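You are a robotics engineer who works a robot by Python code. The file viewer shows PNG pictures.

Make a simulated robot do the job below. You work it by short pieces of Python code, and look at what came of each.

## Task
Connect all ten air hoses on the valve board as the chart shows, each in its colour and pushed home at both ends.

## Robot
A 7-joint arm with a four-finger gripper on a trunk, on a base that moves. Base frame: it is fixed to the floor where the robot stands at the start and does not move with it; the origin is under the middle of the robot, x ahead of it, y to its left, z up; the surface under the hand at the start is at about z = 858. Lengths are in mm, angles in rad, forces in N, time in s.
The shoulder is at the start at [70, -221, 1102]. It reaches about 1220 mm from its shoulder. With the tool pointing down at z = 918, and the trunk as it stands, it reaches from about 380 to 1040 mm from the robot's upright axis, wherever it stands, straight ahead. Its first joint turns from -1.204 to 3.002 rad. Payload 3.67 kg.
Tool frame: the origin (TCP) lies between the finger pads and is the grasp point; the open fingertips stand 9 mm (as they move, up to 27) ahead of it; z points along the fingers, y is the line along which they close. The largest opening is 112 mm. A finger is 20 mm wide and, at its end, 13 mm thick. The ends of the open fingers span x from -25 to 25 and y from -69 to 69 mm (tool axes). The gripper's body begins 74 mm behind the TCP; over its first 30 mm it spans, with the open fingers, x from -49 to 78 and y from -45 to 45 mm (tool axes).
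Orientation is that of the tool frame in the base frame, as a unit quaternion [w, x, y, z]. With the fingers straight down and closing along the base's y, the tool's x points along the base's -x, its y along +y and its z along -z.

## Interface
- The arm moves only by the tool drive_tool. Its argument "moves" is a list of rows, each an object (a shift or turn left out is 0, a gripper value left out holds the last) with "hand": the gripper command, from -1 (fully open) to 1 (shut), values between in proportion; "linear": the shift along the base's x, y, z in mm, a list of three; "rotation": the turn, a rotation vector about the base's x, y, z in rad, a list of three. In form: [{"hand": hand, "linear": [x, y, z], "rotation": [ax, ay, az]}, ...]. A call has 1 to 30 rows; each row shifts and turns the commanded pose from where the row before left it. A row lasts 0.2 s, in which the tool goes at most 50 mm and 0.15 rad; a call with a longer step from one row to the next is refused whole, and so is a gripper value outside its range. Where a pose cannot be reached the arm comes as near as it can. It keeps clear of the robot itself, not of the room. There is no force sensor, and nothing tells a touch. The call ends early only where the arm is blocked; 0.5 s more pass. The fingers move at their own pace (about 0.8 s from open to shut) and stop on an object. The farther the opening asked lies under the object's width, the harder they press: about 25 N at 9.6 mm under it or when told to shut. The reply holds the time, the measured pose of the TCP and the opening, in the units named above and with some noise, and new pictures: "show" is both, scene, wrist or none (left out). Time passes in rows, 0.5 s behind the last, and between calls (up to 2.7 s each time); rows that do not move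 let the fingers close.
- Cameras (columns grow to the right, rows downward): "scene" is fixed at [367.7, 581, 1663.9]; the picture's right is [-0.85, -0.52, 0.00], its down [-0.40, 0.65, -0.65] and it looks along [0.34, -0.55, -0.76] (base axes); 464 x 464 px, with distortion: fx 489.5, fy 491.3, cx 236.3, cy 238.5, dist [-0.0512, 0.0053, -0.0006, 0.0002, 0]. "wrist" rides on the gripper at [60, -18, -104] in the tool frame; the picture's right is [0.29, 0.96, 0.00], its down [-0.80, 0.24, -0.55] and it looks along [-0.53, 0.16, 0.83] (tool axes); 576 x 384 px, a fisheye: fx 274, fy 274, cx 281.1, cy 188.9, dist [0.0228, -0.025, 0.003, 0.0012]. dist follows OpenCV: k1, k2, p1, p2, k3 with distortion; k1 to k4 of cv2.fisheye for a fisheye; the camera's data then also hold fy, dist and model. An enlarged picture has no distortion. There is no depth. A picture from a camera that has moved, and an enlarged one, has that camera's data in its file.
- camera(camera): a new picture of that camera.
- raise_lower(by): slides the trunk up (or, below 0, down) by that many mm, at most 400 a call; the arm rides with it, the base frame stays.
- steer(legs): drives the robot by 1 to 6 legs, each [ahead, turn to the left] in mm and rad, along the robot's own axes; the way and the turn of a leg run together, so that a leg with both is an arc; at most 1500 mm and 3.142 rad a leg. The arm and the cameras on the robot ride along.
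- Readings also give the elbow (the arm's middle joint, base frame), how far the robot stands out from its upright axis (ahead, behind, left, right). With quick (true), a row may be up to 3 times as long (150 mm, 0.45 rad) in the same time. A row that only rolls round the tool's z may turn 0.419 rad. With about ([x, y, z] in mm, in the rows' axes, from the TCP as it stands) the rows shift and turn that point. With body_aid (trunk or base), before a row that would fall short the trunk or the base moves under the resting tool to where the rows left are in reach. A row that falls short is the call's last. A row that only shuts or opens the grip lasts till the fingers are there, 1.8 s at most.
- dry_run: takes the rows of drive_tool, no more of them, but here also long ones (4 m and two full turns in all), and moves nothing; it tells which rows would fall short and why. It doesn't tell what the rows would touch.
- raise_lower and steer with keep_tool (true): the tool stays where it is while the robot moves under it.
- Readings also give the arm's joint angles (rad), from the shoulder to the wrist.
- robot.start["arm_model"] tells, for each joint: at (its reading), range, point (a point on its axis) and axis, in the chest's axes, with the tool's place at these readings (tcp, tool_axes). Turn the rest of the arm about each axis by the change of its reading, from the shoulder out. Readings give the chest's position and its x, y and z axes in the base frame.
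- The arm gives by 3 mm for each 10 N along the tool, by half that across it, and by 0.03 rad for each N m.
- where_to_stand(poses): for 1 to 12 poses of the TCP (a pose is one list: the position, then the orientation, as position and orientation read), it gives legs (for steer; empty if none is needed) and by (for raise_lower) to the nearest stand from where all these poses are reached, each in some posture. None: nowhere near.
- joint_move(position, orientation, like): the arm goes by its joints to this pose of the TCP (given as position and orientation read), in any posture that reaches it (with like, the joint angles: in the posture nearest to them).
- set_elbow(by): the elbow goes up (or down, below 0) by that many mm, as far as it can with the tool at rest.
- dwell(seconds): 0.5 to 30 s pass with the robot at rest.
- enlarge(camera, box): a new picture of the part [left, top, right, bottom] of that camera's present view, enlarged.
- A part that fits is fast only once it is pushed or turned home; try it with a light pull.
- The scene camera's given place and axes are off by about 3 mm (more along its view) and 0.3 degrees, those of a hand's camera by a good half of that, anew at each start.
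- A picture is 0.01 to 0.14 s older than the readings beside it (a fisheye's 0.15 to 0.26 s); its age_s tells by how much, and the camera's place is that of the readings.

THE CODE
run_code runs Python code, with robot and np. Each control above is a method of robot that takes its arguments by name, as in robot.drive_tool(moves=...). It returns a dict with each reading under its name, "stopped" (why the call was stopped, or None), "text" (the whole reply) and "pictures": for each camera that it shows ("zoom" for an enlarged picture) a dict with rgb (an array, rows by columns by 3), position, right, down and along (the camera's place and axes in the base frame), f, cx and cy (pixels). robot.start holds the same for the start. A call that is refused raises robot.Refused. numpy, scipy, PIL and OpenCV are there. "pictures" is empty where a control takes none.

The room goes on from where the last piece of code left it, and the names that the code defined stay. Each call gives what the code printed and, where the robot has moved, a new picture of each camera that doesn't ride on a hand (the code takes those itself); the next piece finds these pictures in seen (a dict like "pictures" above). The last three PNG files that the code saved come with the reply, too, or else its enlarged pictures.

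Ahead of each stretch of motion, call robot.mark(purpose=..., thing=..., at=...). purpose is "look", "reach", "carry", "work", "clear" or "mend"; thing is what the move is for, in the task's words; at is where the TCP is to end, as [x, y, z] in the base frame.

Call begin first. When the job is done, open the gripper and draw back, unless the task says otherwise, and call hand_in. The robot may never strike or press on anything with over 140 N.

Request:
begin()

```text
The code runs in /workdir/runs/start0.
time: 0.0
position: [632.2, 65.2, 1194.3]
orientation: [-0.001, 0.0, 1.0, 0.0]
finger_gap: 111.7
joint angles: [2.889, -0.14, 0.445, 1.728, 0.016, -1.126, 0.457]
elbow: [229.4, -135.6, 1591.1]
trunk travel left (down, up): [-550.0, 290.0]
robot x, y, heading: [0.2, 1.2, -0.002]
stands out: [697.0, 280.0, 300.0, 300.0]
chest position: [0.1, 0.5, 1100.3]
chest axes: [[1.0, 0.0, -0.0001], [0.0, 1.0, 0.0001], [0.0001, -0.0001, 1.0]]
at 0 s; pictures: scene
```

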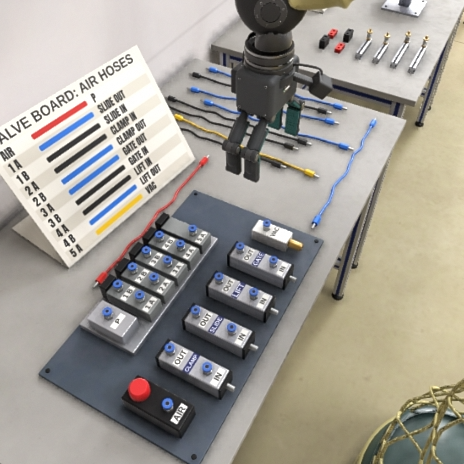

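```python
import pprint
s=robot.start
for k,v in s.items():
    if k not in('pictures','text'): print(k,v)
print(s['text'])
print({k:{a:b for a,b in v.items() if a!='rgb'} for k,v in s['pictures'].items()})
from PIL import Image
r=robot.camera(camera='wrist')
w=r['pictures']['wrist']
print({a:b for a,b in w.items() if a!='rgb'})
Image.fromarray(w['rgb']).resize((1152,768),Image.LANCZOS).save('w0.png')
r=robot.enlarge(camera='scene',box=[0,40,210,270])
z=r['pictures']['zoom'];print({a:b for a,b in z.items() if a!='rgb'},z['rgb'].shape)
Image.fromarray(z['rgb']).save('z0.png')
r=robot.enlarge(camera='scene',box=[60,190,320,450])
z=r['pictures']['zoom'];print({a:b for a,b in z.items() if a!='rgb'},z['rgb'].shape)
Image.fromarray(z['rgb']).save('z1.png')
```

```text
stopped None
time 0.0
position [632.2, 65.2, 1194.3]
orientation [-0.001, 0.0, 1.0, 0.0]
finger_gap 111.7
joint angles [2.889, -0.14, 0.445, 1.728, 0.016, -1.126, 0.457]
elbow [229.4, -135.6, 1591.1]
trunk travel left (down, up) [-550.0, 290.0]
robot x, y, heading [0.2, 1.2, -0.002]
stands out [697.0, 280.0, 300.0, 300.0]
chest position [0.1, 0.5, 1100.3]
chest axes [[1.0, 0.0, -0.0001], [0.0, 1.0, 0.0001], [0.0001, -0.0001, 1.0]]
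arm_model {'at': [2.88904, -0.13945, 0.44454, 1.72857, 0.01571, -1.12556, 0.45745], 'range': [[-1.15192, 2.96706], [-0.40143, 2.56563], [-2.56563, 2.56563], [0.03491, 2.51327], [-2.86234, 2.86234], [-2.00713, 2.00713], [-3.00197, 3.00197]], 'point': [[69.9, -136.0, 0.1], [69.9, -221.3, 0.1], [108.4, -199.6, 149.7], [229.9, -133.4, 488.4], [368.1, -64.7, 455.2], [632.4, 65.4, 314.7], [632.4, 65.4, 259.7]], 'axis': [[0.0, -1.0, 0.0001], [0.9683, 0.0, -0.2497], [0.2473, 0.1391, 0.9589], [-0.4477, 0.8941, -0.0142], [0.8097, 0.3986, -0.4306], [0.4417, -0.8972, 0.0001], [0.0001, -0.0001, -1.0]], 'slides': [False, False, False, False, False, False, False], 'tcp': [632.5, 65.4, 93.2], 'tool_axes': [[-1.0, 0.0, -0.0001], [0.0, 1.0, -0.0001], [0.0001, -0.0001, -1.0]]}
time: 0.0
position: [632.2, 65.2, 1194.3]
orientation: [-0.001, 0.0, 1.0, 0.0]
finger_gap: 111.7
joint angles: [2.889, -0.14, 0.445, 1.728, 0.016, -1.126, 0.457]
elbow: [229.4, -135.6, 1591.1]
trunk travel left (down, up): [-550.0, 290.0]
robot x, y, heading: [0.2, 1.2, -0.002]
stands out: [697.0, 280.0, 300.0, 300.0]
chest position: [0.1, 0.5, 1100.3]
chest axes: [[1.0, 0.0, -0.0001], [0.0, 1.0, 0.0001], [0.0001, -0.0001, 1.0]]
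{'scene': {'position': array([ 367.7,  581. , 1663.9]), 'right': array([-0.853 , -0.5219,  0.    ]), 'down': array([-0.3967,  0.6483, -0.6499]), 'along': array([ 0.3392, -0.5543, -0.76  ]), 'f': 489.5, 'cx': 236.3, 'cy': 238.5, 'fy': 491.3, 'dist': array([-0.0512,  0.0053, -0.0006,  0.0002,  0.    ]), 'model': 'radial', 'age_s': 0.042}, 'wrist': {'position': array([ 572.1,   45.2, 1298.3]), 'right': array([-0.2881,  0.9576,  0.0016]), 'down': array([0.7975, 0.239 , 0.554 ]), 'along': array([ 0.5301,  0.1609, -0.8325]), 'f': 274.0, 'cx': 281.1, 'cy': 188.9, 'fy': 274.0, 'dist': array([ 0.0228, -0.025 ,  0.003 ,  0.0012]), 'model': 'fisheye', 'age_s': 0.219}}
{'position': array([ 572.1,   45.2, 1298.3]), 'right': array([-0.2881,  0.9576,  0.0016]), 'down': array([0.7975, 0.239 , 0.554 ]), 'along': array([ 0.5301,  0.1609, -0.8325]), 'f': 274.0, 'cx': 281.1, 'cy': 188.9, 'fy': 274.0, 'dist': array([ 0.0228, -0.025 ,  0.003 ,  0.0012]), 'model': 'fisheye', 'age_s': 0.219}
{'position': array([ 367.7,  581. , 1663.9]), 'right': array([-0.853 , -0.5219,  0.    ]), 'down': array([-0.3967,  0.6483, -0.6499]), 'along': array([ 0.3392, -0.5543, -0.76  ]), 'f': 972.5, 'cx': 485.2, 'cy': 400.6, 'age_s': 0.042} (464, 464, 3)
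{'position': array([ 367.7,  581. , 1663.9]), 'right': array([-0.853 , -0.5219,  0.    ]), 'down': array([-0.3967,  0.6483, -0.6499]), 'along': array([ 0.3392, -0.5543, -0.76  ]), 'f': 860.4, 'cx': 315.1, 'cy': 86.2, 'age_s': 0.042} (464, 464, 3)
at 0 s; pictures: w0.png, z0.png, z1.png
```

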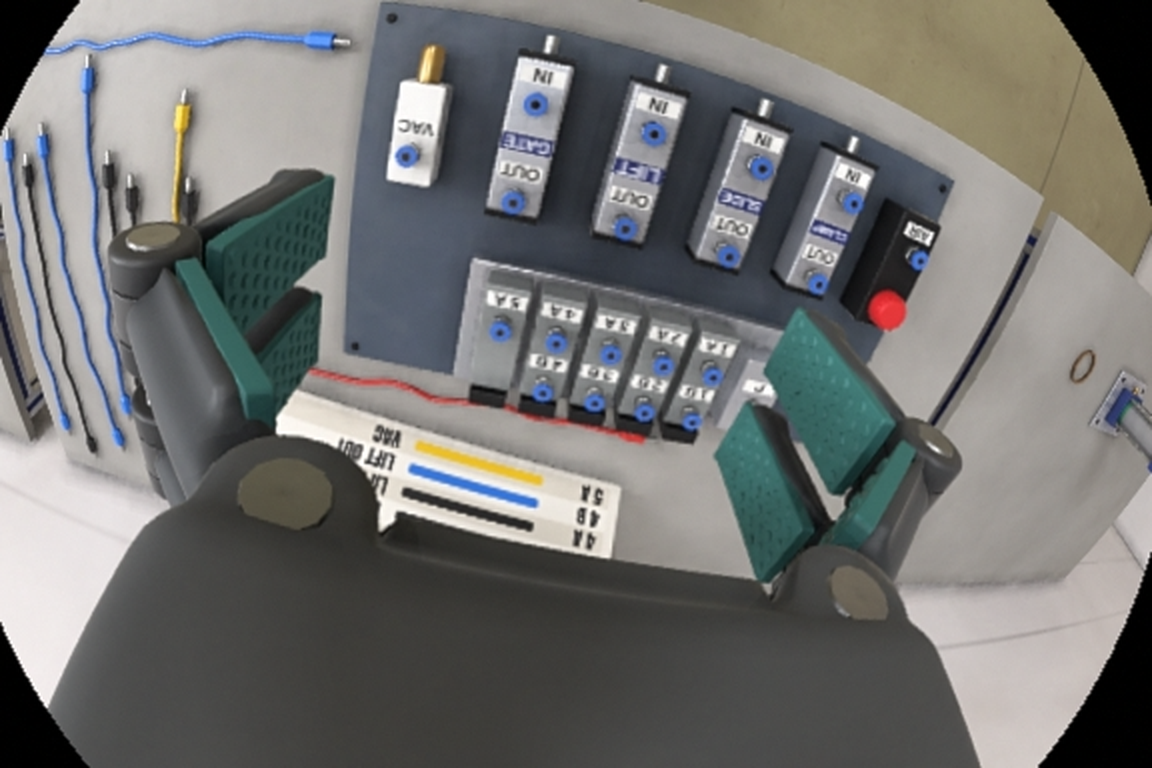

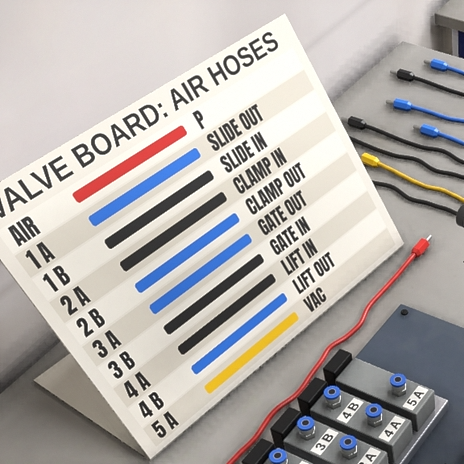

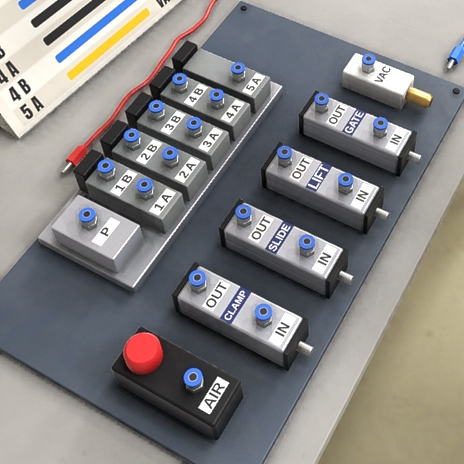

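```python
import cv2, pickle
def zoom(cam,box,name,scale=2):
    r=robot.enlarge(camera=cam,box=box)
    z=r['pictures']['zoom']
    im=Image.fromarray(z['rgb'])
    im.resize((im.width*scale,im.height*scale),Image.LANCZOS).save(name)
    return z
Z={}
Z['chart']=zoom('scene',[0,80,180,260],'a.png')
Z['h1']=zoom('scene',[150,50,270,170],'b.png')
Z['h2']=zoom('scene',[260,80,390,210],'c.png')
```

```text
at 0 s; pictures: a.png, b.png, c.png
```

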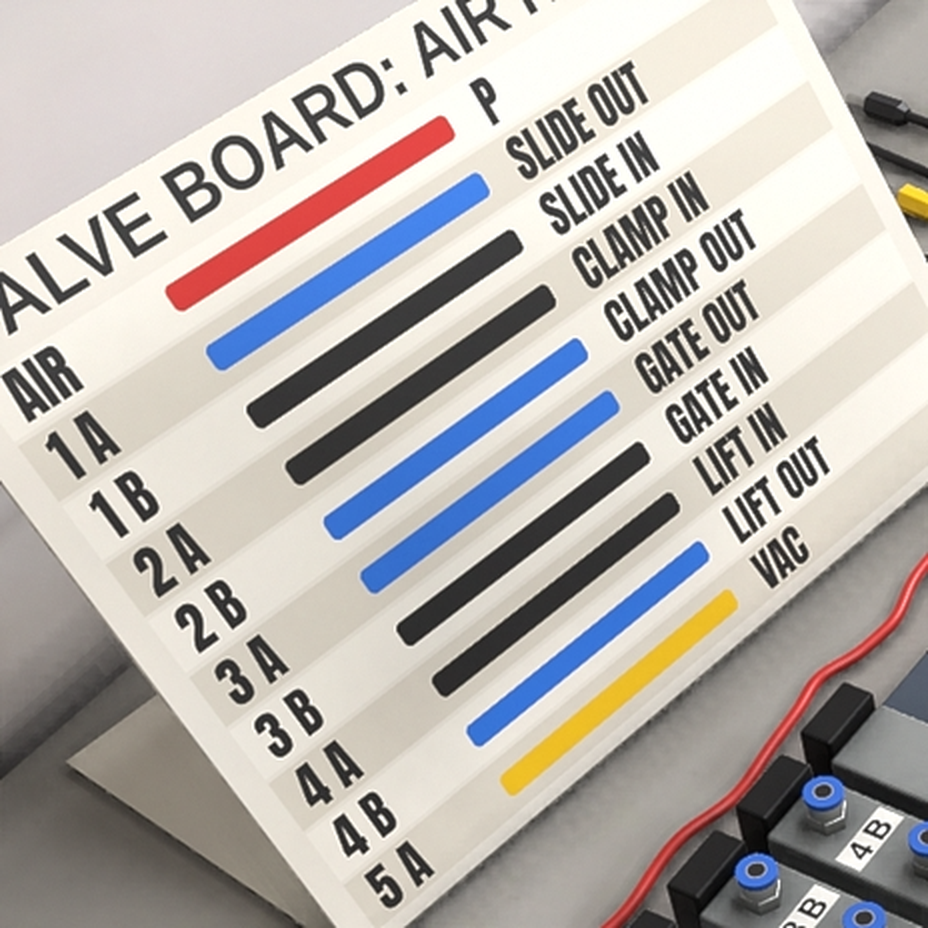

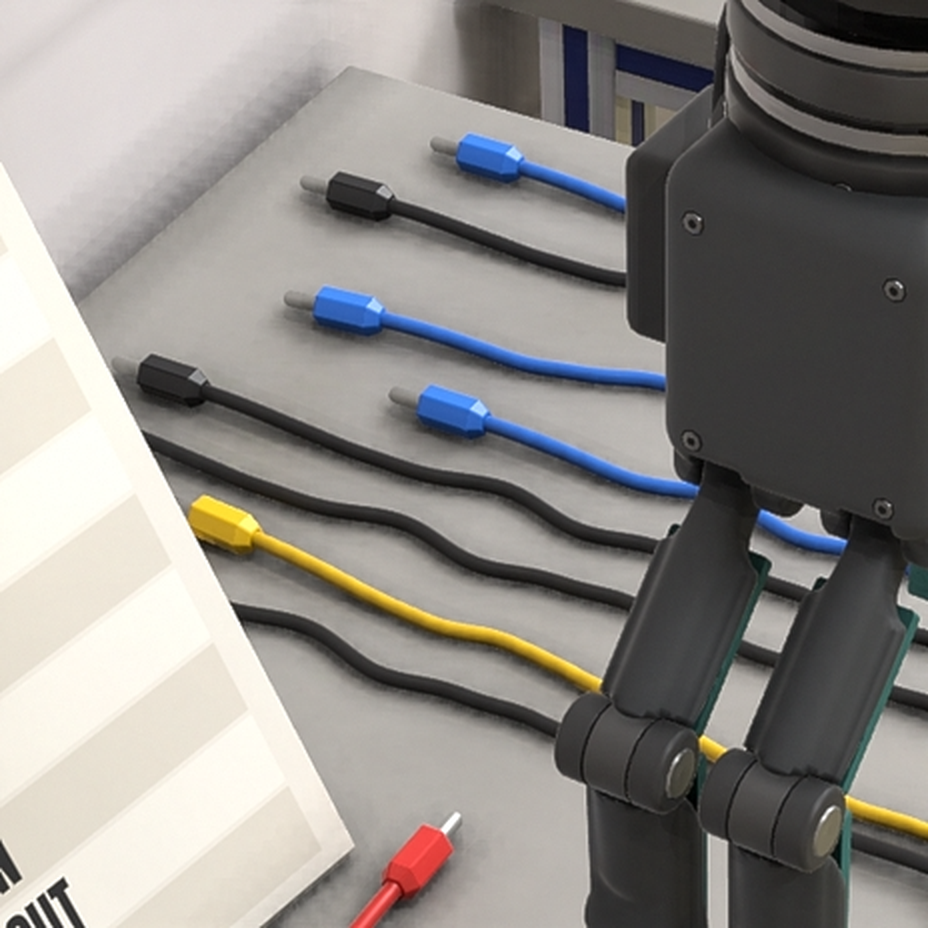

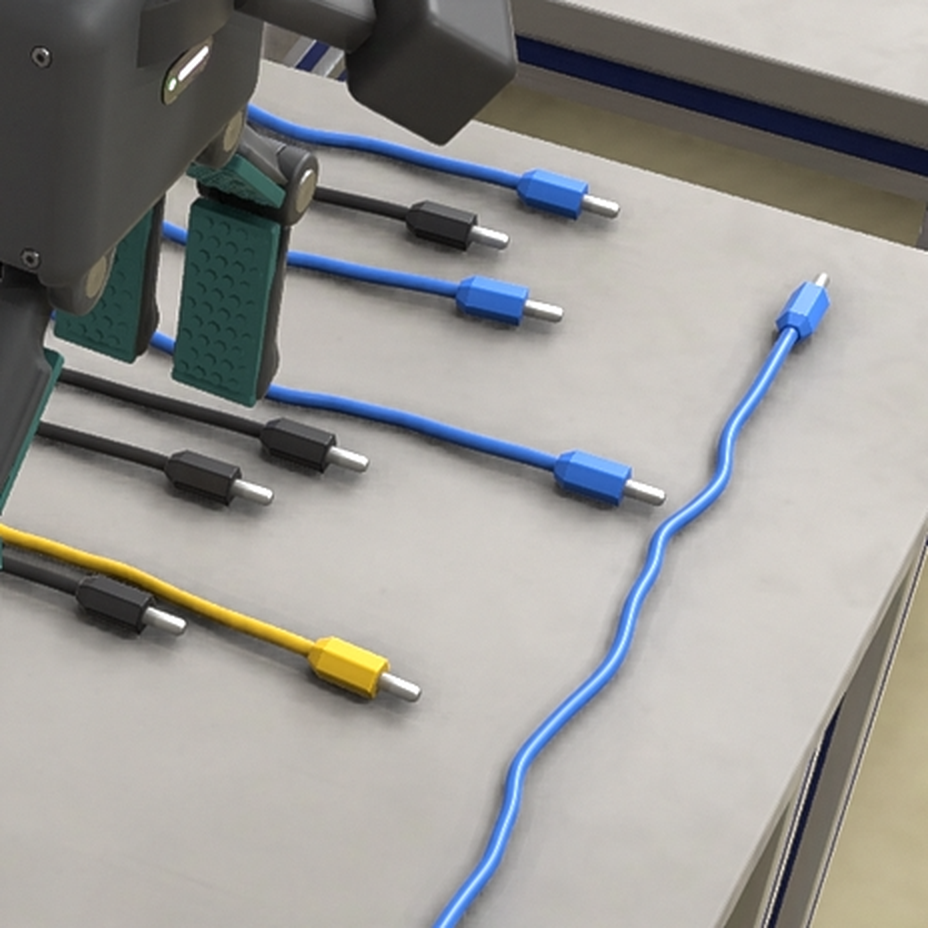

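```python
from scipy.spatial.transform import Rotation as Rot
np.set_printoptions(precision=2,suppress=True,linewidth=150)
def ray(c,u,v):
    fy=c.get('fy',c['f'])
    if c.get('model')=='fisheye':
        K=np.array([[c['f'],0,c['cx']],[0,fy,c['cy']],[0,0,1.]])
        xd=np.array([(u-c['cx'])/c['f'],(v-c['cy'])/fy]);td=np.linalg.norm(xd);t=td;k=c['dist']
        for i in range(30): t=td/(1+k[0]*t**2+k[1]*t**4+k[2]*t**6+k[3]*t**8)
        d=np.r_[np.sin(t)*xd/max(td,1e-9),np.cos(t)]
    elif c.get('model')=='radial':
        K=np.array([[c['f'],0,c['cx']],[0,fy,c['cy']],[0,0,1.]])
        x=cv2.undistortPoints(np.array([[[u,v]]],float),K,np.array(c['dist']))[0,0];d=np.r_[x,1]
    else: d=np.array([(u-c['cx'])/c['f'],(v-c['cy'])/fy,1])
    d=d[0]*np.array(c['right'])+d[1]*np.array(c['down'])+d[2]*np.array(c['along'])
    return np.array(c['position'],float),d/np.linalg.norm(d)
def proj(c,P):
    P=np.atleast_2d(np.array(P,float));M=np.array([c['right'],c['down'],c['along']])
    q=(P-c['position'])@np.linalg.inv(M);fy=c.get('fy',c['f'])
    if c.get('model')=='fisheye':
        r=np.hypot(q[:,0],q[:,1]);t=np.arctan2(r,q[:,2]);k=c['dist'];td=t*(1+k[0]*t**2+k[1]*t**4+k[2]*t**6+k[3]*t**8)
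        x=q[:,0]/r*td;y=q[:,1]/r*td
    else:
        x=q[:,0]/q[:,2];y=q[:,1]/q[:,2]
        if c.get('model')=='radial':
            k1,k2,p1,p2,k3=c['dist'];r2=x*x+y*y;g=1+k1*r2+k2*r2**2+k3*r2**3
            x,y=x*g+2*p1*x*y+p2*(r2+2*x*x),y*g+p1*(r2+2*y*y)+2*p2*x*y
    return np.c_[c['f']*x+c['cx'],fy*y+c['cy']]
def onz(c,u,v,z):
    o,d=ray(c,u,v);return o+d*(z-o[2])/d[2]
def tri(rays):
    A=np.zeros((3,3));b=np.zeros(3)
    for o,d in rays:
        M=np.eye(3)-np.outer(d,d);A+=M;b+=M@o
    p=np.linalg.solve(A,b)
    return p,[float(np.linalg.norm(np.cross(p-o,d))) for o,d in rays]
Z['m']=zoom('scene',[85,215,215,345],'a.png')
Z['wm']=zoom('wrist',[230,120,390,240],'b.png')
Z['wc']=zoom('wrist',[190,10,350,130],'c.png')
for k in ('m','wm','wc'): print(Z[k]['rgb'].shape,{a:b for a,b in Z[k].items() if a!='rgb'})
```

```text
(464, 464, 3) {'position': array([ 367.7,  581. , 1663.9]), 'right': array([-0.85, -0.52,  0.  ]), 'down': array([-0.4 ,  0.65, -0.65]), 'along': array([ 0.34, -0.55, -0.76]), 'f': 1731.4, 'cx': 539.2, 'cy': 84.2, 'age_s': 0.042}
(576, 576, 3) {'position': array([ 572.1,   45.2, 1298.3]), 'right': array([-0.29,  0.96,  0.  ]), 'down': array([0.8 , 0.24, 0.55]), 'along': array([ 0.53,  0.16, -0.83]), 'f': 928.2, 'cx': 178.6, 'cy': 321.1, 'age_s': 0.219}
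(576, 576, 3) {'position': array([ 572.1,   45.2, 1298.3]), 'right': array([-0.29,  0.96,  0.  ]), 'down': array([0.8 , 0.24, 0.55]), 'along': array([ 0.53,  0.16, -0.83]), 'f': 816.5, 'cx': 330.6, 'cy': 701.5, 'age_s': 0.219}
at 0 s; pictures: a.png, b.png, c.png
```

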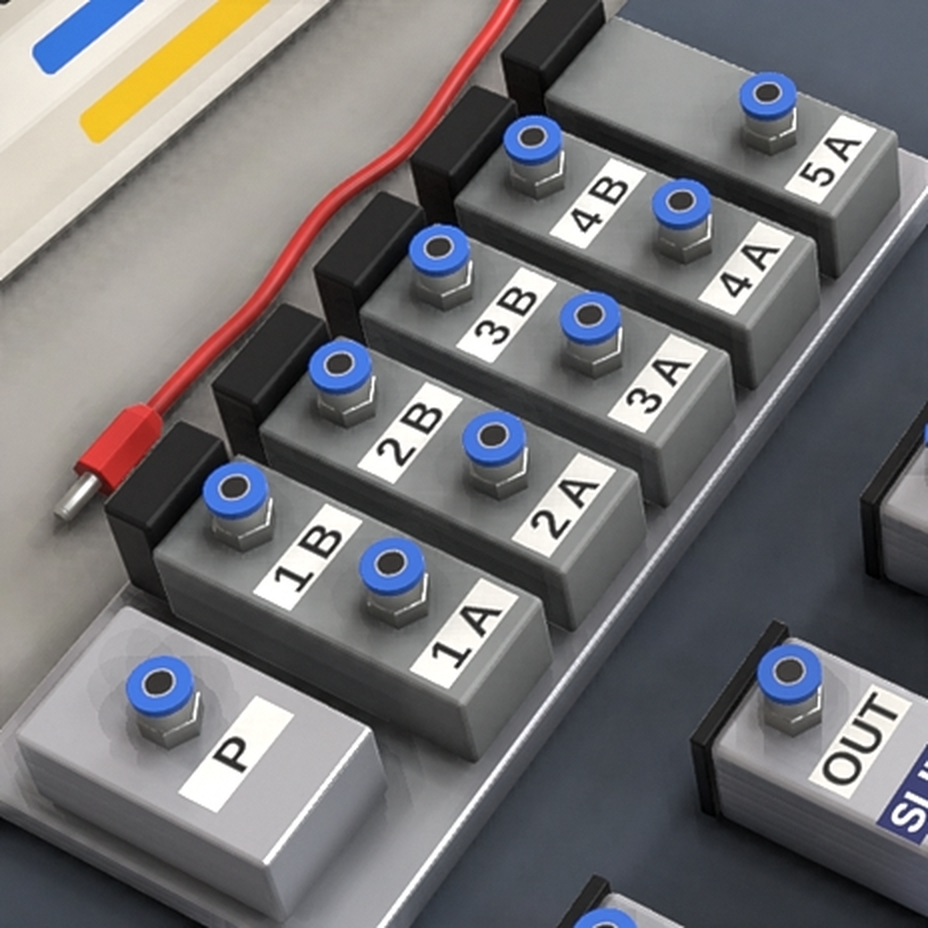

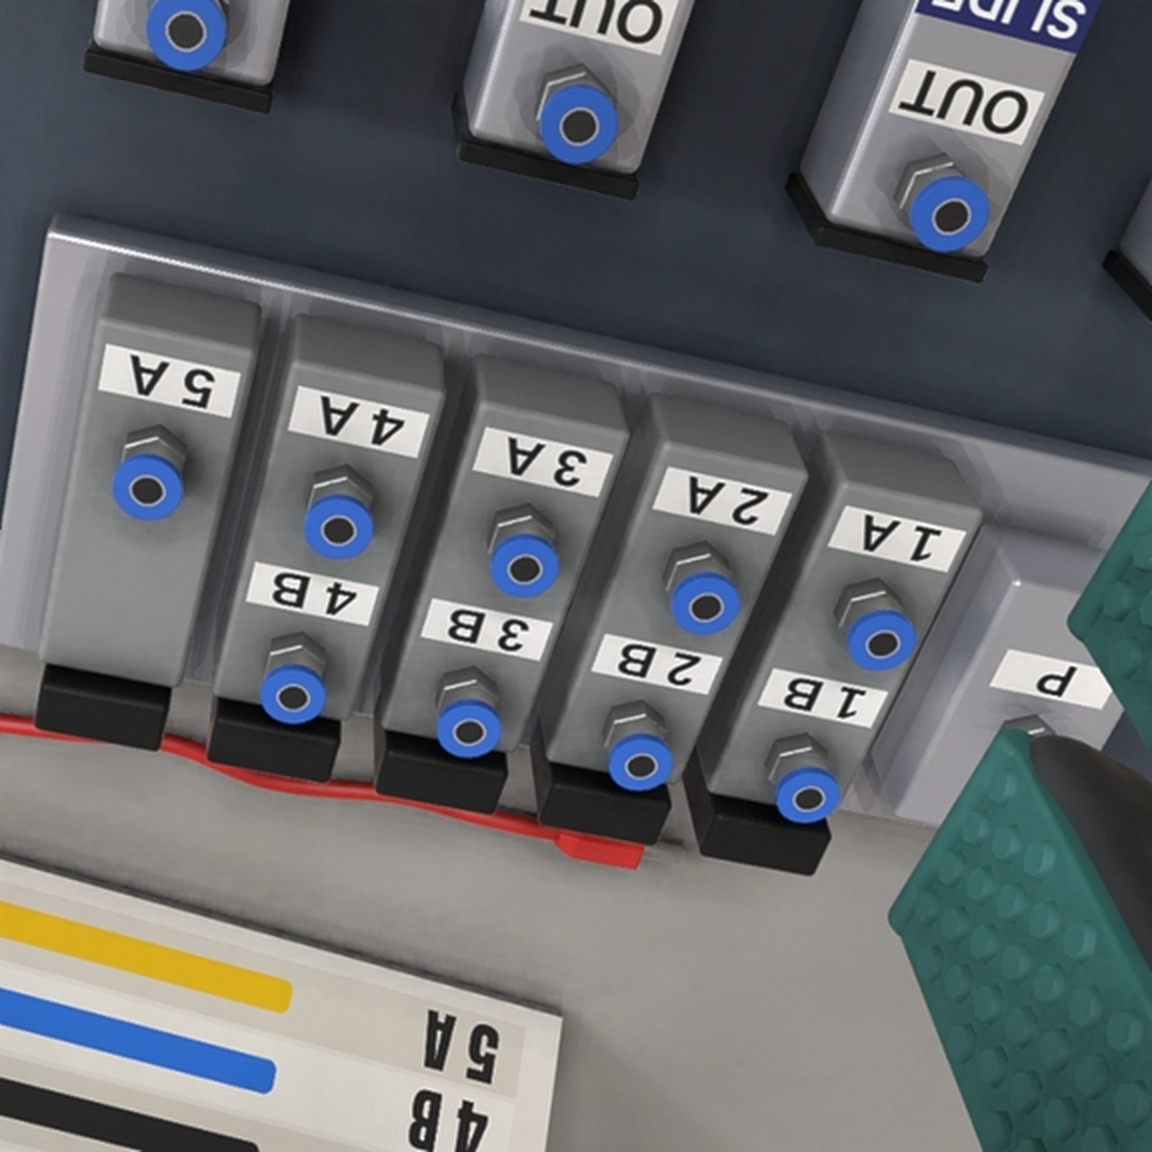

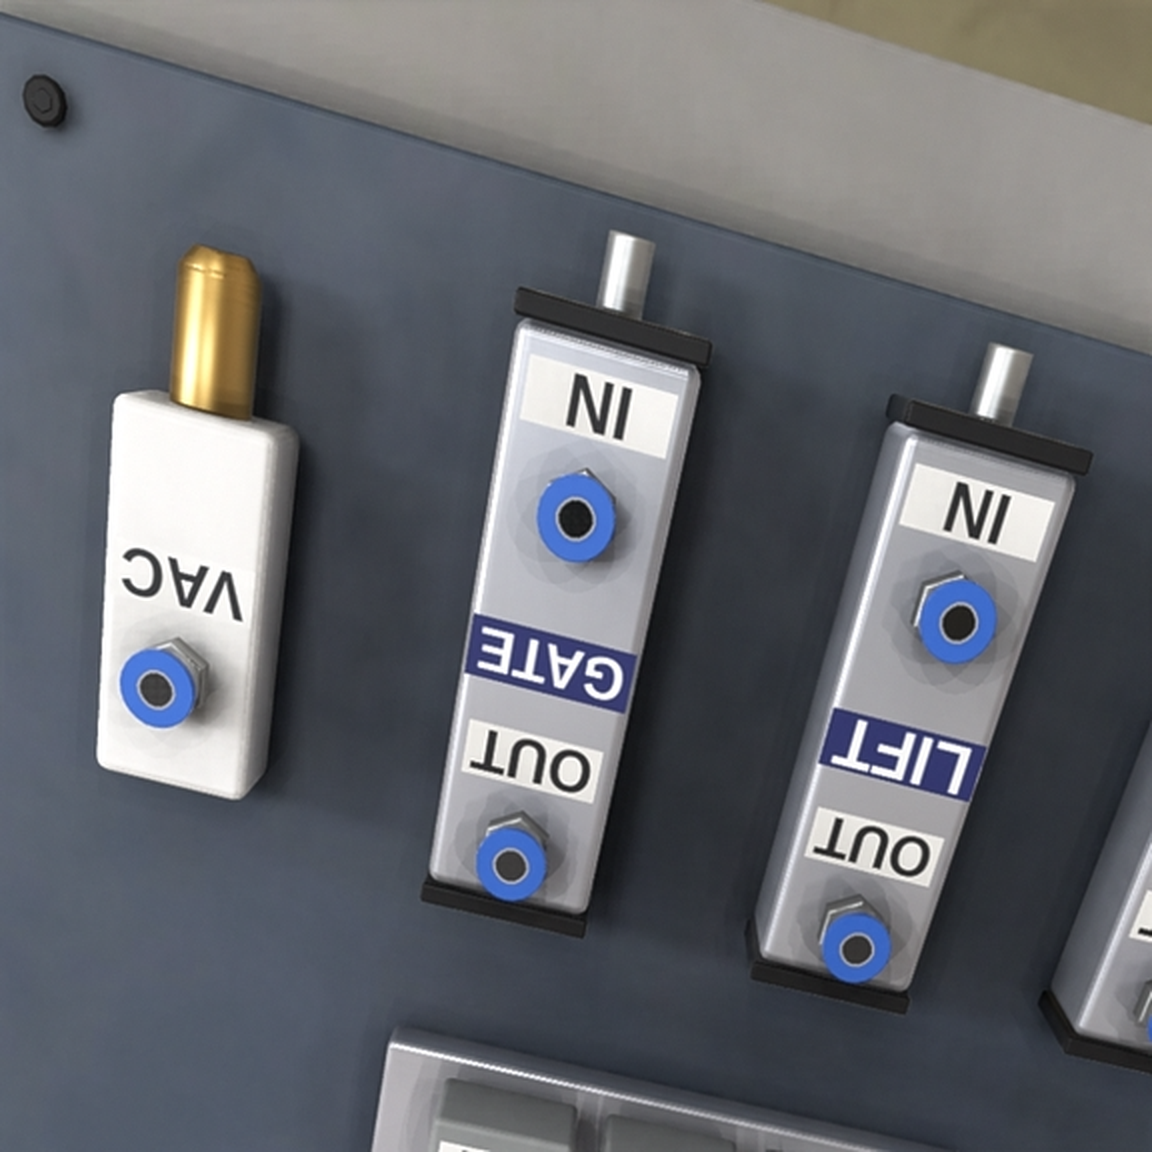

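```python
from scipy import ndimage as ni
def rings(z,minarea=60):
    im=z['rgb'].astype(int)
    m=(im[...,2]-im[...,0]>70)&(im[...,2]>120)
    lab,n=ni.label(m);out=[]
    for i,sl in enumerate(ni.find_objects(lab)):
        a=lab[sl]==i+1
        if a.sum()<minarea: continue
        f=ni.binary_fill_holes(a);h=f&~a
        l2,n2=ni.label(h)
        if n2==0: continue
        sz=ni.sum(h,l2,range(1,n2+1));j=np.argmax(sz)+1
        if sz[j-1]<0.08*a.sum() or sz[j-1]>0.8*a.sum(): continue
        cy,cx=ni.center_of_mass(l2==j)
        out.append((cx+sl[1].start,cy+sl[0].start,sz[j-1],f.sum()))
    return out
def ez(cam,box): return robot.enlarge(camera=cam,box=[int(b) for b in box])['pictures']['zoom']
S0=robot.start['pictures']['scene'];W0=w
sp={'P':(107,313),'1B':(118,286),'1A':(140,297),'2B':(133,268),'2A':(154,277),'3B':(146,250),'3A':(168,260),'4B':(160,235),'4A':(181,244),'5A':(193,229),
'VAC':(267,224),'GATE OUT':(240,246),'GATE IN':(274,260),'LIFT OUT':(220,276),'LIFT IN':(254,291),'SLIDE OUT':(195,310),'SLIDE IN':(231,326),'CLAMP OUT':(170,346),'CLAMP IN':(207,366),'AIR':(167,403)}
obs={}
for k,(u,v) in sp.items():
    z=ez('scene',[u-38,v-38,u+39,v+39])
    o,d=ray(S0,u,v);pp=proj(z,o+d*900)[0]
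    rr=rings(z);b=min(rr,key=lambda r:np.hypot(r[0]-pp[0],r[1]-pp[1]))
    obs[k]=[ray(z,b[0],b[1])]
    p=onz(z,b[0],b[1],905)
    uv=proj(W0,p)[0]
    z2=ez('wrist',[uv[0]-48,max(0,uv[1]-48),uv[0]+48,max(0,uv[1]-48)+96])
    pp=proj(z2,p)[0];rr=rings(z2)
    b2=min(rr,key=lambda r:np.hypot(r[0]-pp[0],r[1]-pp[1]))
    obs[k].append(ray(z2,b2[0],b2[1]))
    P,e=tri(obs[k]);dist=np.linalg.norm(P-z2['position'])
    print(k,P,np.round(e,2),'d px',np.round(np.hypot(b2[0]-pp[0],b2[1]-pp[1])))
```

```text
P [829.61 280.89 853.63] [15.22 15.22] d px 136.0
1B [830.69 246.77 916.95] [2.05 2.05] d px 38.0
1A [780.55 243.86 916.89] [2.12 2.12] d px 40.0
2B [833.32 200.51 916.73] [2.12 2.12] d px 38.0
2A [783.03 197.83 917.1 ] [2.05 2.05] d px 41.0
3B [835.78 154.47 916.86] [2.13 2.13] d px 38.0
3A [785.5  151.64 916.94] [2.08 2.08] d px 40.0
4B [838.28 108.34 916.85] [2.11 2.11] d px 37.0
4A [787.97 105.59 917.25] [2.12 2.12] d px 40.0
5A [790.41  59.49 917.31] [2.12 2.12] d px 37.0
VAC [672.54 -42.16 906.07] [1.77 1.77] d px 13.0
GATE OUT [686.33  43.1  910.57] [1.83 1.83] d px 21.0
GATE IN [612.34  39.17 911.31] [1.63 1.63] d px 21.0
LIFT OUT [681.98 127.9  909.81] [1.92 1.92] d px 22.0
LIFT IN [607.89 123.82 910.25] [1.71 1.71] d px 21.0
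SLIDE OUT [677.45 212.99 909.42] [1.94 1.94] d px 21.0
SLIDE IN [603.26 208.76 909.52] [1.85 1.85] d px 21.0
CLAMP OUT [672.84 298.25 909.07] [1.98 1.98] d px 19.0
CLAMP IN [598.64 294.03 909.21] [1.87 1.87] d px 18.0
AIR [616.03 380.57 913.16] [1.95 1.95] d px 25.0
at 0 s; pictures: 048_zoom.png, 049_zoom.png, 050_zoom.png
```

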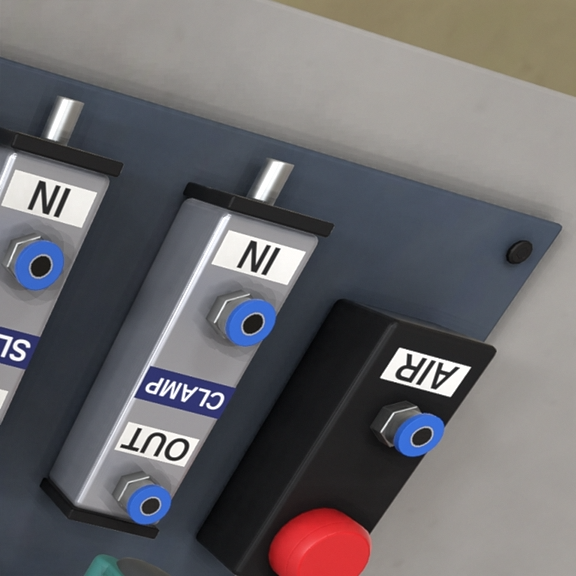

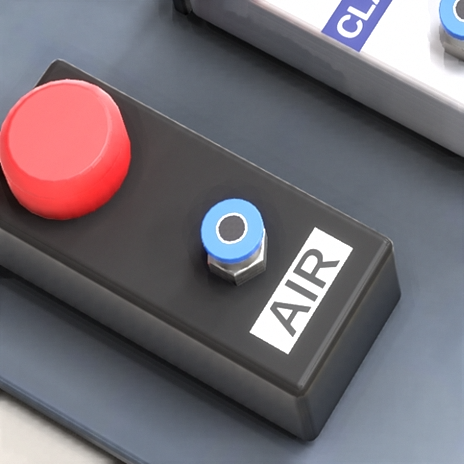

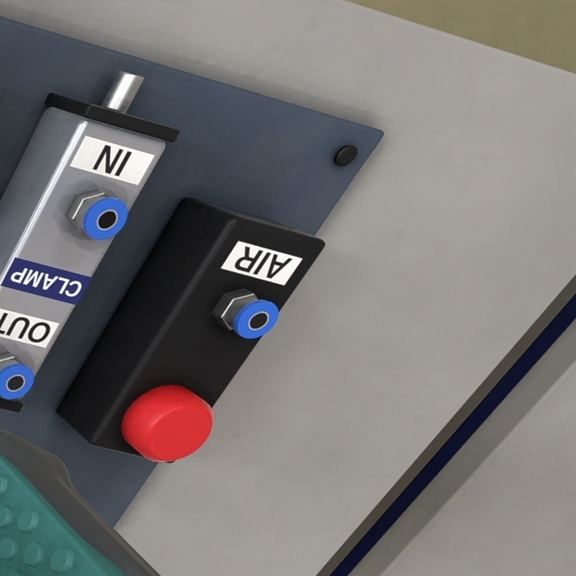

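```python
def mosaic(cam,boxes): return [ez(cam,b) for b in boxes]
def ortho(zs,x0,x1,y0,y1,z,res=1.0,grid=50):
    # picture: up=+x, left=+y
    xs=np.arange(x1,x0,-res);ys=np.arange(y1,y0,-res)
    X,Y=np.meshgrid(xs,ys,indexing='ij');P=np.c_[X.ravel(),Y.ravel(),np.full(X.size,z)]
    out=np.zeros(X.shape+(3,),np.uint8)
    for c in zs:
        uv=proj(c,P).astype(np.float32);h,wd=c['rgb'].shape[:2]
        fr=((P-c['position'])@c['along']>0)
        ok=((uv[:,0]>=1)&(uv[:,0]<wd-2)&(uv[:,1]>=1)&(uv[:,1]<h-2)&fr).reshape(X.shape)
        im=cv2.remap(np.ascontiguousarray(c['rgb']),uv[:,0].reshape(X.shape),uv[:,1].reshape(X.shape),cv2.INTER_LINEAR)
        out[ok]=im[ok]
    if grid:
        ov=out.copy()
        for gx in np.arange(np.ceil(x0/grid)*grid,x1,grid):
            r=int(round((x1-gx)/res));cv2.line(ov,(0,r),(out.shape[1],r),(255,255,0),1)
        for gy in np.arange(np.ceil(y0/grid)*grid,y1,grid):
            c_=int(round((y1-gy)/res));cv2.line(ov,(c_,0),(c_,out.shape[0]),(255,255,0),1)
        out=cv2.addWeighted(out,.75,ov,.25,0)
        for gx in np.arange(np.ceil(x0/grid)*grid,x1,grid):
            r=int(round((x1-gx)/res));cv2.putText(out,'%d'%gx,(2,r-2),0,.45,(255,0,255),1)
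        for gy in np.arange(np.ceil(y0/grid)*grid,y1,grid):
            c_=int(round((y1-gy)/res));cv2.putText(out,'%d'%gy,(c_+2,12),0,.45,(255,0,255),1)
    return out
sb=[[x,y,x+155,y+155] for x in (0,130,260) for y in (30,170,309)]
MS=mosaic('scene',sb)
Image.fromarray(ortho(MS,400,1200,-700,550,860,1.0)).save('a.png')
wb=[[0,0,130,130],[0,110,130,240],[100,0,230,130],[100,110,230,240]]
MW=mosaic('wrist',wb)
Image.fromarray(ortho([W0]+MW,400,1200,-700,550,860,1.0)).save('b.png')
```

```text
at 0 s; pictures: a.png, b.png
```

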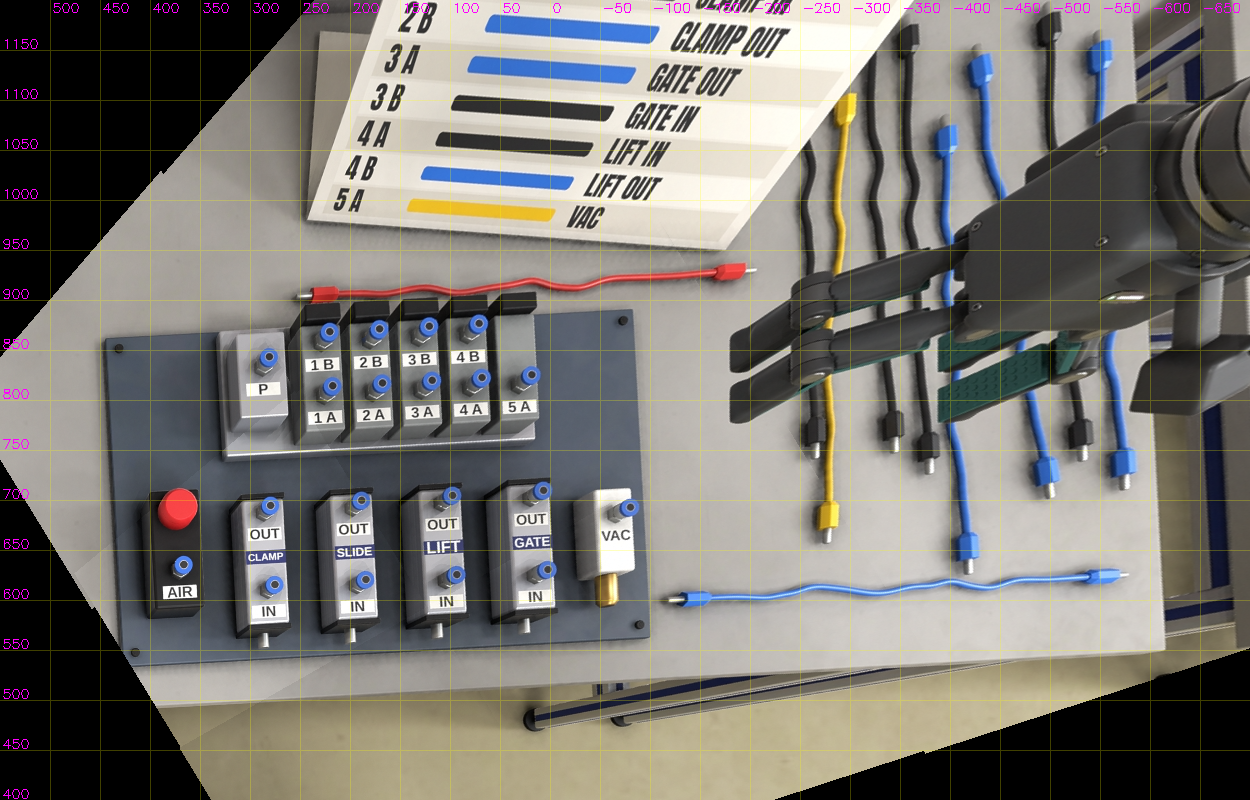

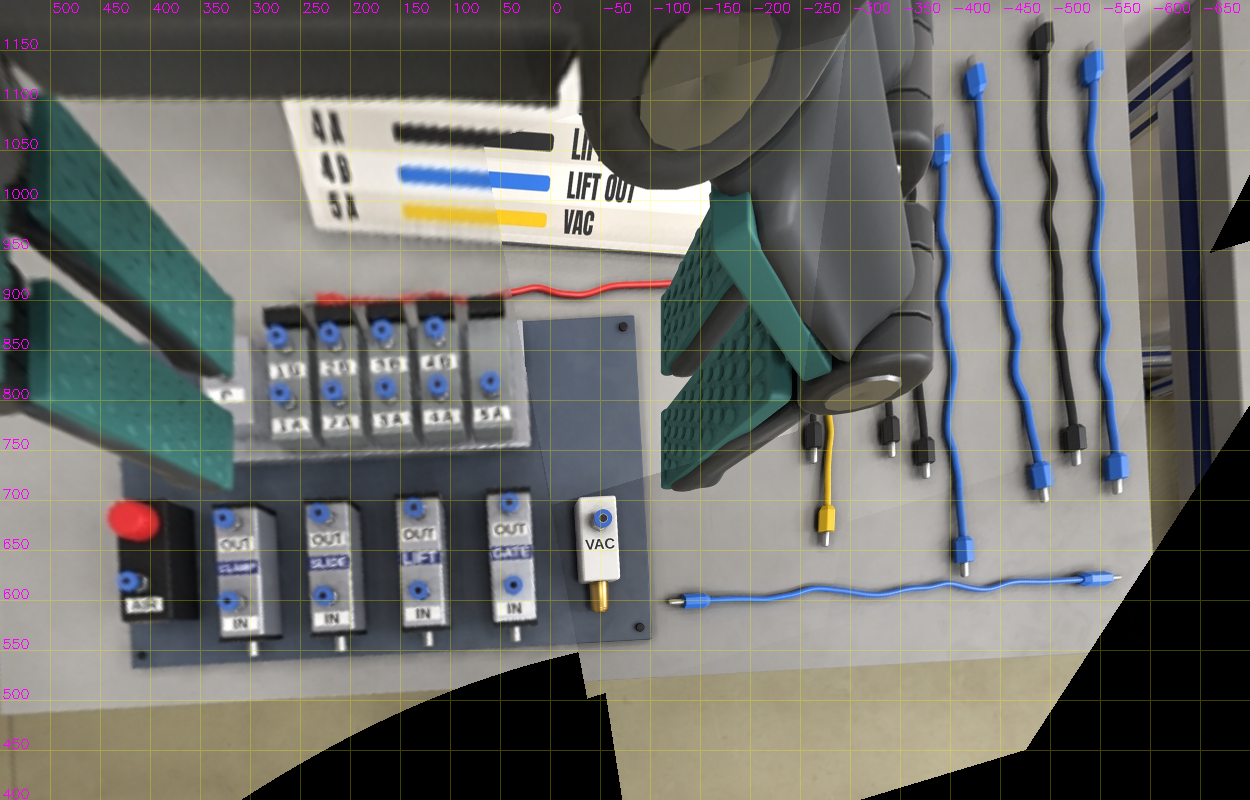

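```python
def zat(cam,c0,P,half,name=None,scale=2):
    uv=proj(c0,P)[0];h,wd=c0['rgb'].shape[:2]
    l=int(np.clip(uv[0]-half,0,wd-2*half));t=int(np.clip(uv[1]-half,0,h-2*half))
    z=ez(cam,[l,t,l+2*half,t+2*half])
    if name:
        im=Image.fromarray(z['rgb']);im.resize((im.width*scale,im.height*scale),Image.LANCZOS).save(name)
    return z
Z['p1s']=zat('scene',S0,[600,-140,860],30,'a.png')
Z['p1w']=zat('wrist',W0,[600,-140,860],30,'b.png')
Z['port']=zat('scene',S0,[600,294,905],30,'c.png')
```

```text
at 0 s; pictures: a.png, b.png, c.png
```

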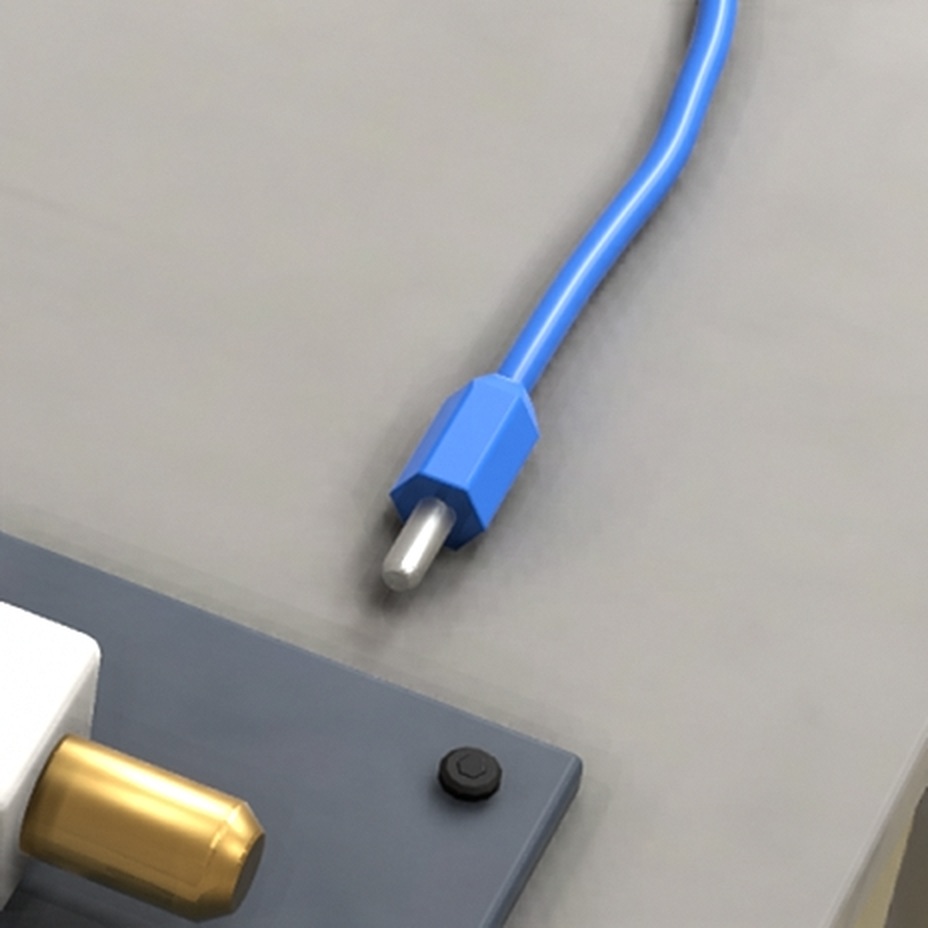

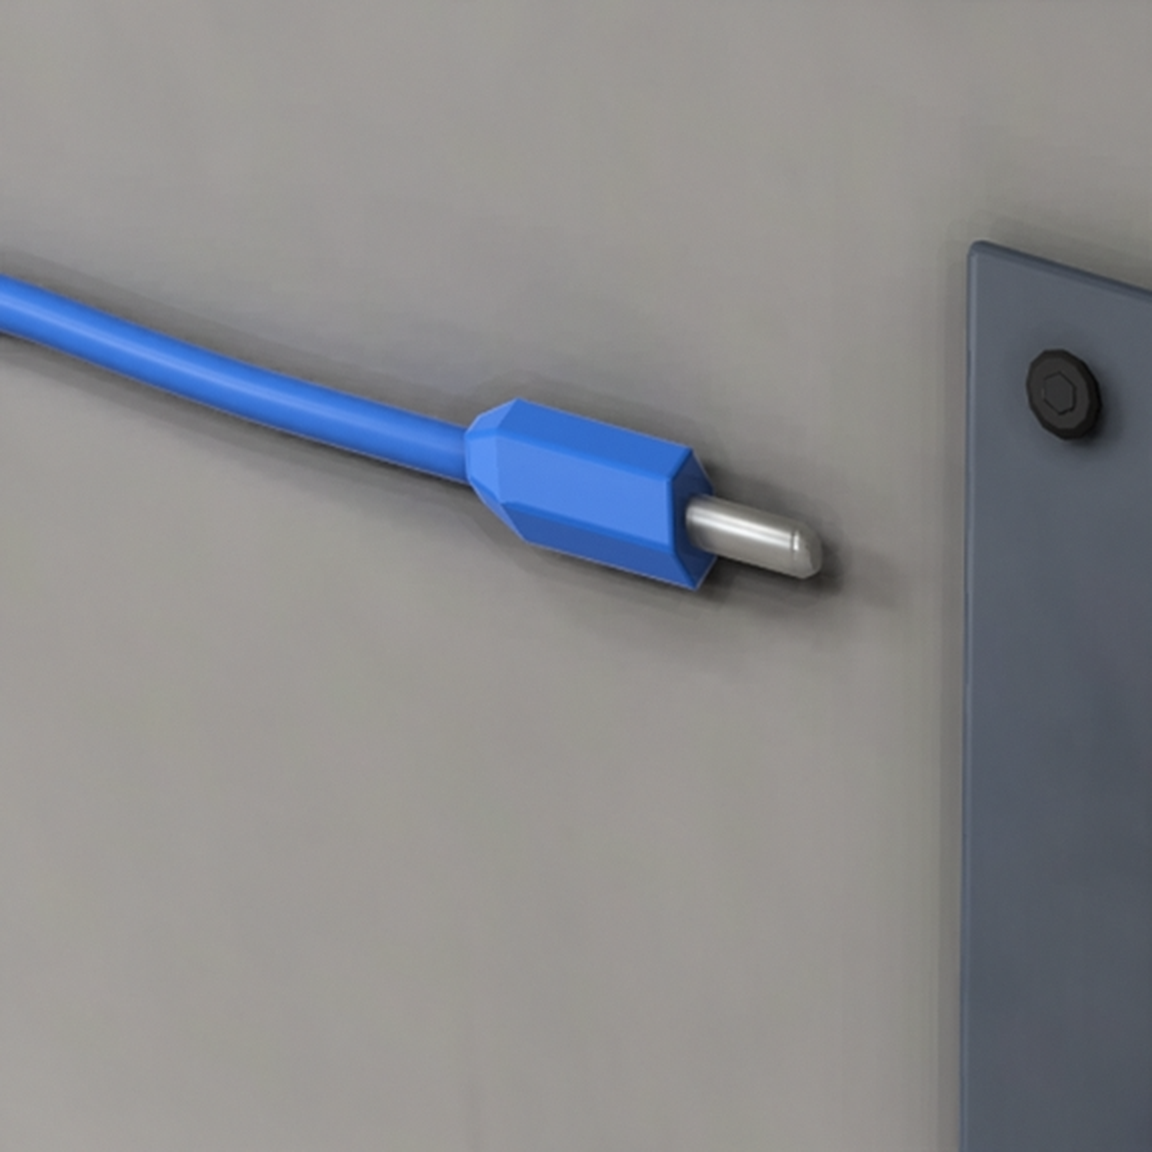

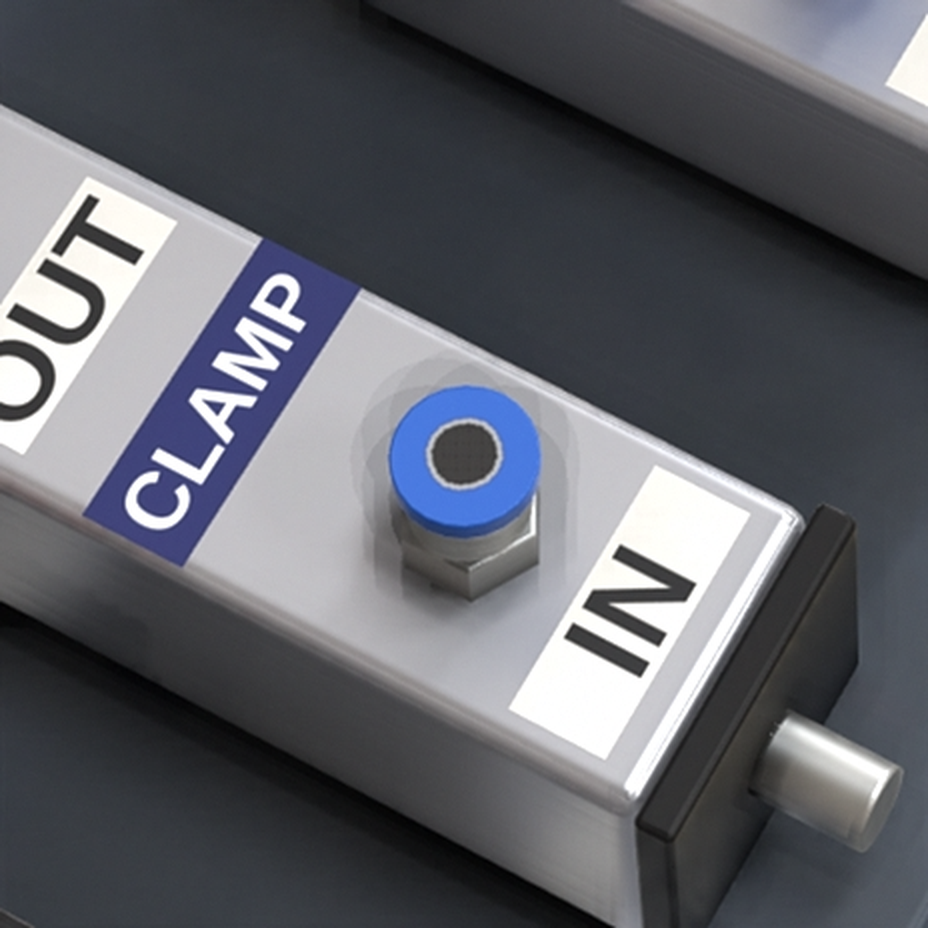

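```python
def r2(z,u,v,s=2): return ray(z,(u+.5)/s-.5,(v+.5)/s-.5)
pairs={'tip':((399,577),(815,555)),'ff+':((422,473),(675,551)),'ff-':((471,490),(672,479)),'fr+':((471,384),(503,502)),'fr-':((519,397),(502,432)),'s+':((391,494),(694,590)),'s-':((486,531),(693,447)),'screw':((471,766),(1058,393)),'corner':((578,758),(972,243))}
for k,(a,b) in pairs.items(): print(k,*tri([r2(Z['p1s'],*a),r2(Z['p1w'],*b)]))
zz=Z['port']
c=onz(zz,465/2,455/2,909.2);print(c,np.linalg.norm(onz(zz,389/2,455/2,909.2)-onz(zz,541/2,455/2,909.2)),np.linalg.norm(onz(zz,432/2,455/2,909.2)-onz(zz,498/2,455/2,909.2)))
for zt in (890,893,896): 
    a=onz(zz,653/2,466/2,zt);b=onz(zz,510/2,710/2,zt);print(zt,(a+b)/2,np.linalg.norm(a-b))
# labels for top heights
print('gate IN label',)
Z['g1']=zoom('scene',[215,105,315,205],'a.png')
Z['g2']=zoom('wrist',[330,130,500,300],'b.png')
Z['g3']=zoom('wrist',[40,70,210,240],'c.png')
```

```text
tip [ 599.15 -117.54  860.24] [0.9286570178445351, 0.9286570178444367]
ff+ [ 603.32 -131.91  866.5 ] [0.8625135051426668, 0.8625135051428565]
ff- [ 595.9  -132.26  866.82] [0.7595393695673999, 0.7595393695674221]
fr+ [ 604.76 -152.39  865.79] [1.2550002719562598, 1.2550002719563869]
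fr- [ 597.26 -151.42  868.12] [1.002831693806111, 1.0028316938063904]
s+ [ 607.43 -132.54  859.06] [1.0015734092084205, 1.0015734092087263]
s- [ 592.45 -132.59  859.77] [0.9994040836785814, 0.9994040836788617]
screw [574.19 -88.56 863.06] [1.1791418550369792, 1.1791418550371615]
corner [ 562.84 -100.62  859.74] [1.2910564780776943, 1.2910564780777323]
[600.3  294.36 909.2 ] 16.46200187483485 7.147974498283488
890 [586.62 293.27 890.  ] 32.07957182220387
893 [585.77 294.39 893.  ] 31.955216329935258
896 [584.92 295.5  896.  ] 31.830860837666773
gate IN label
at 0 s; pictures: a.png, b.png, c.png
```

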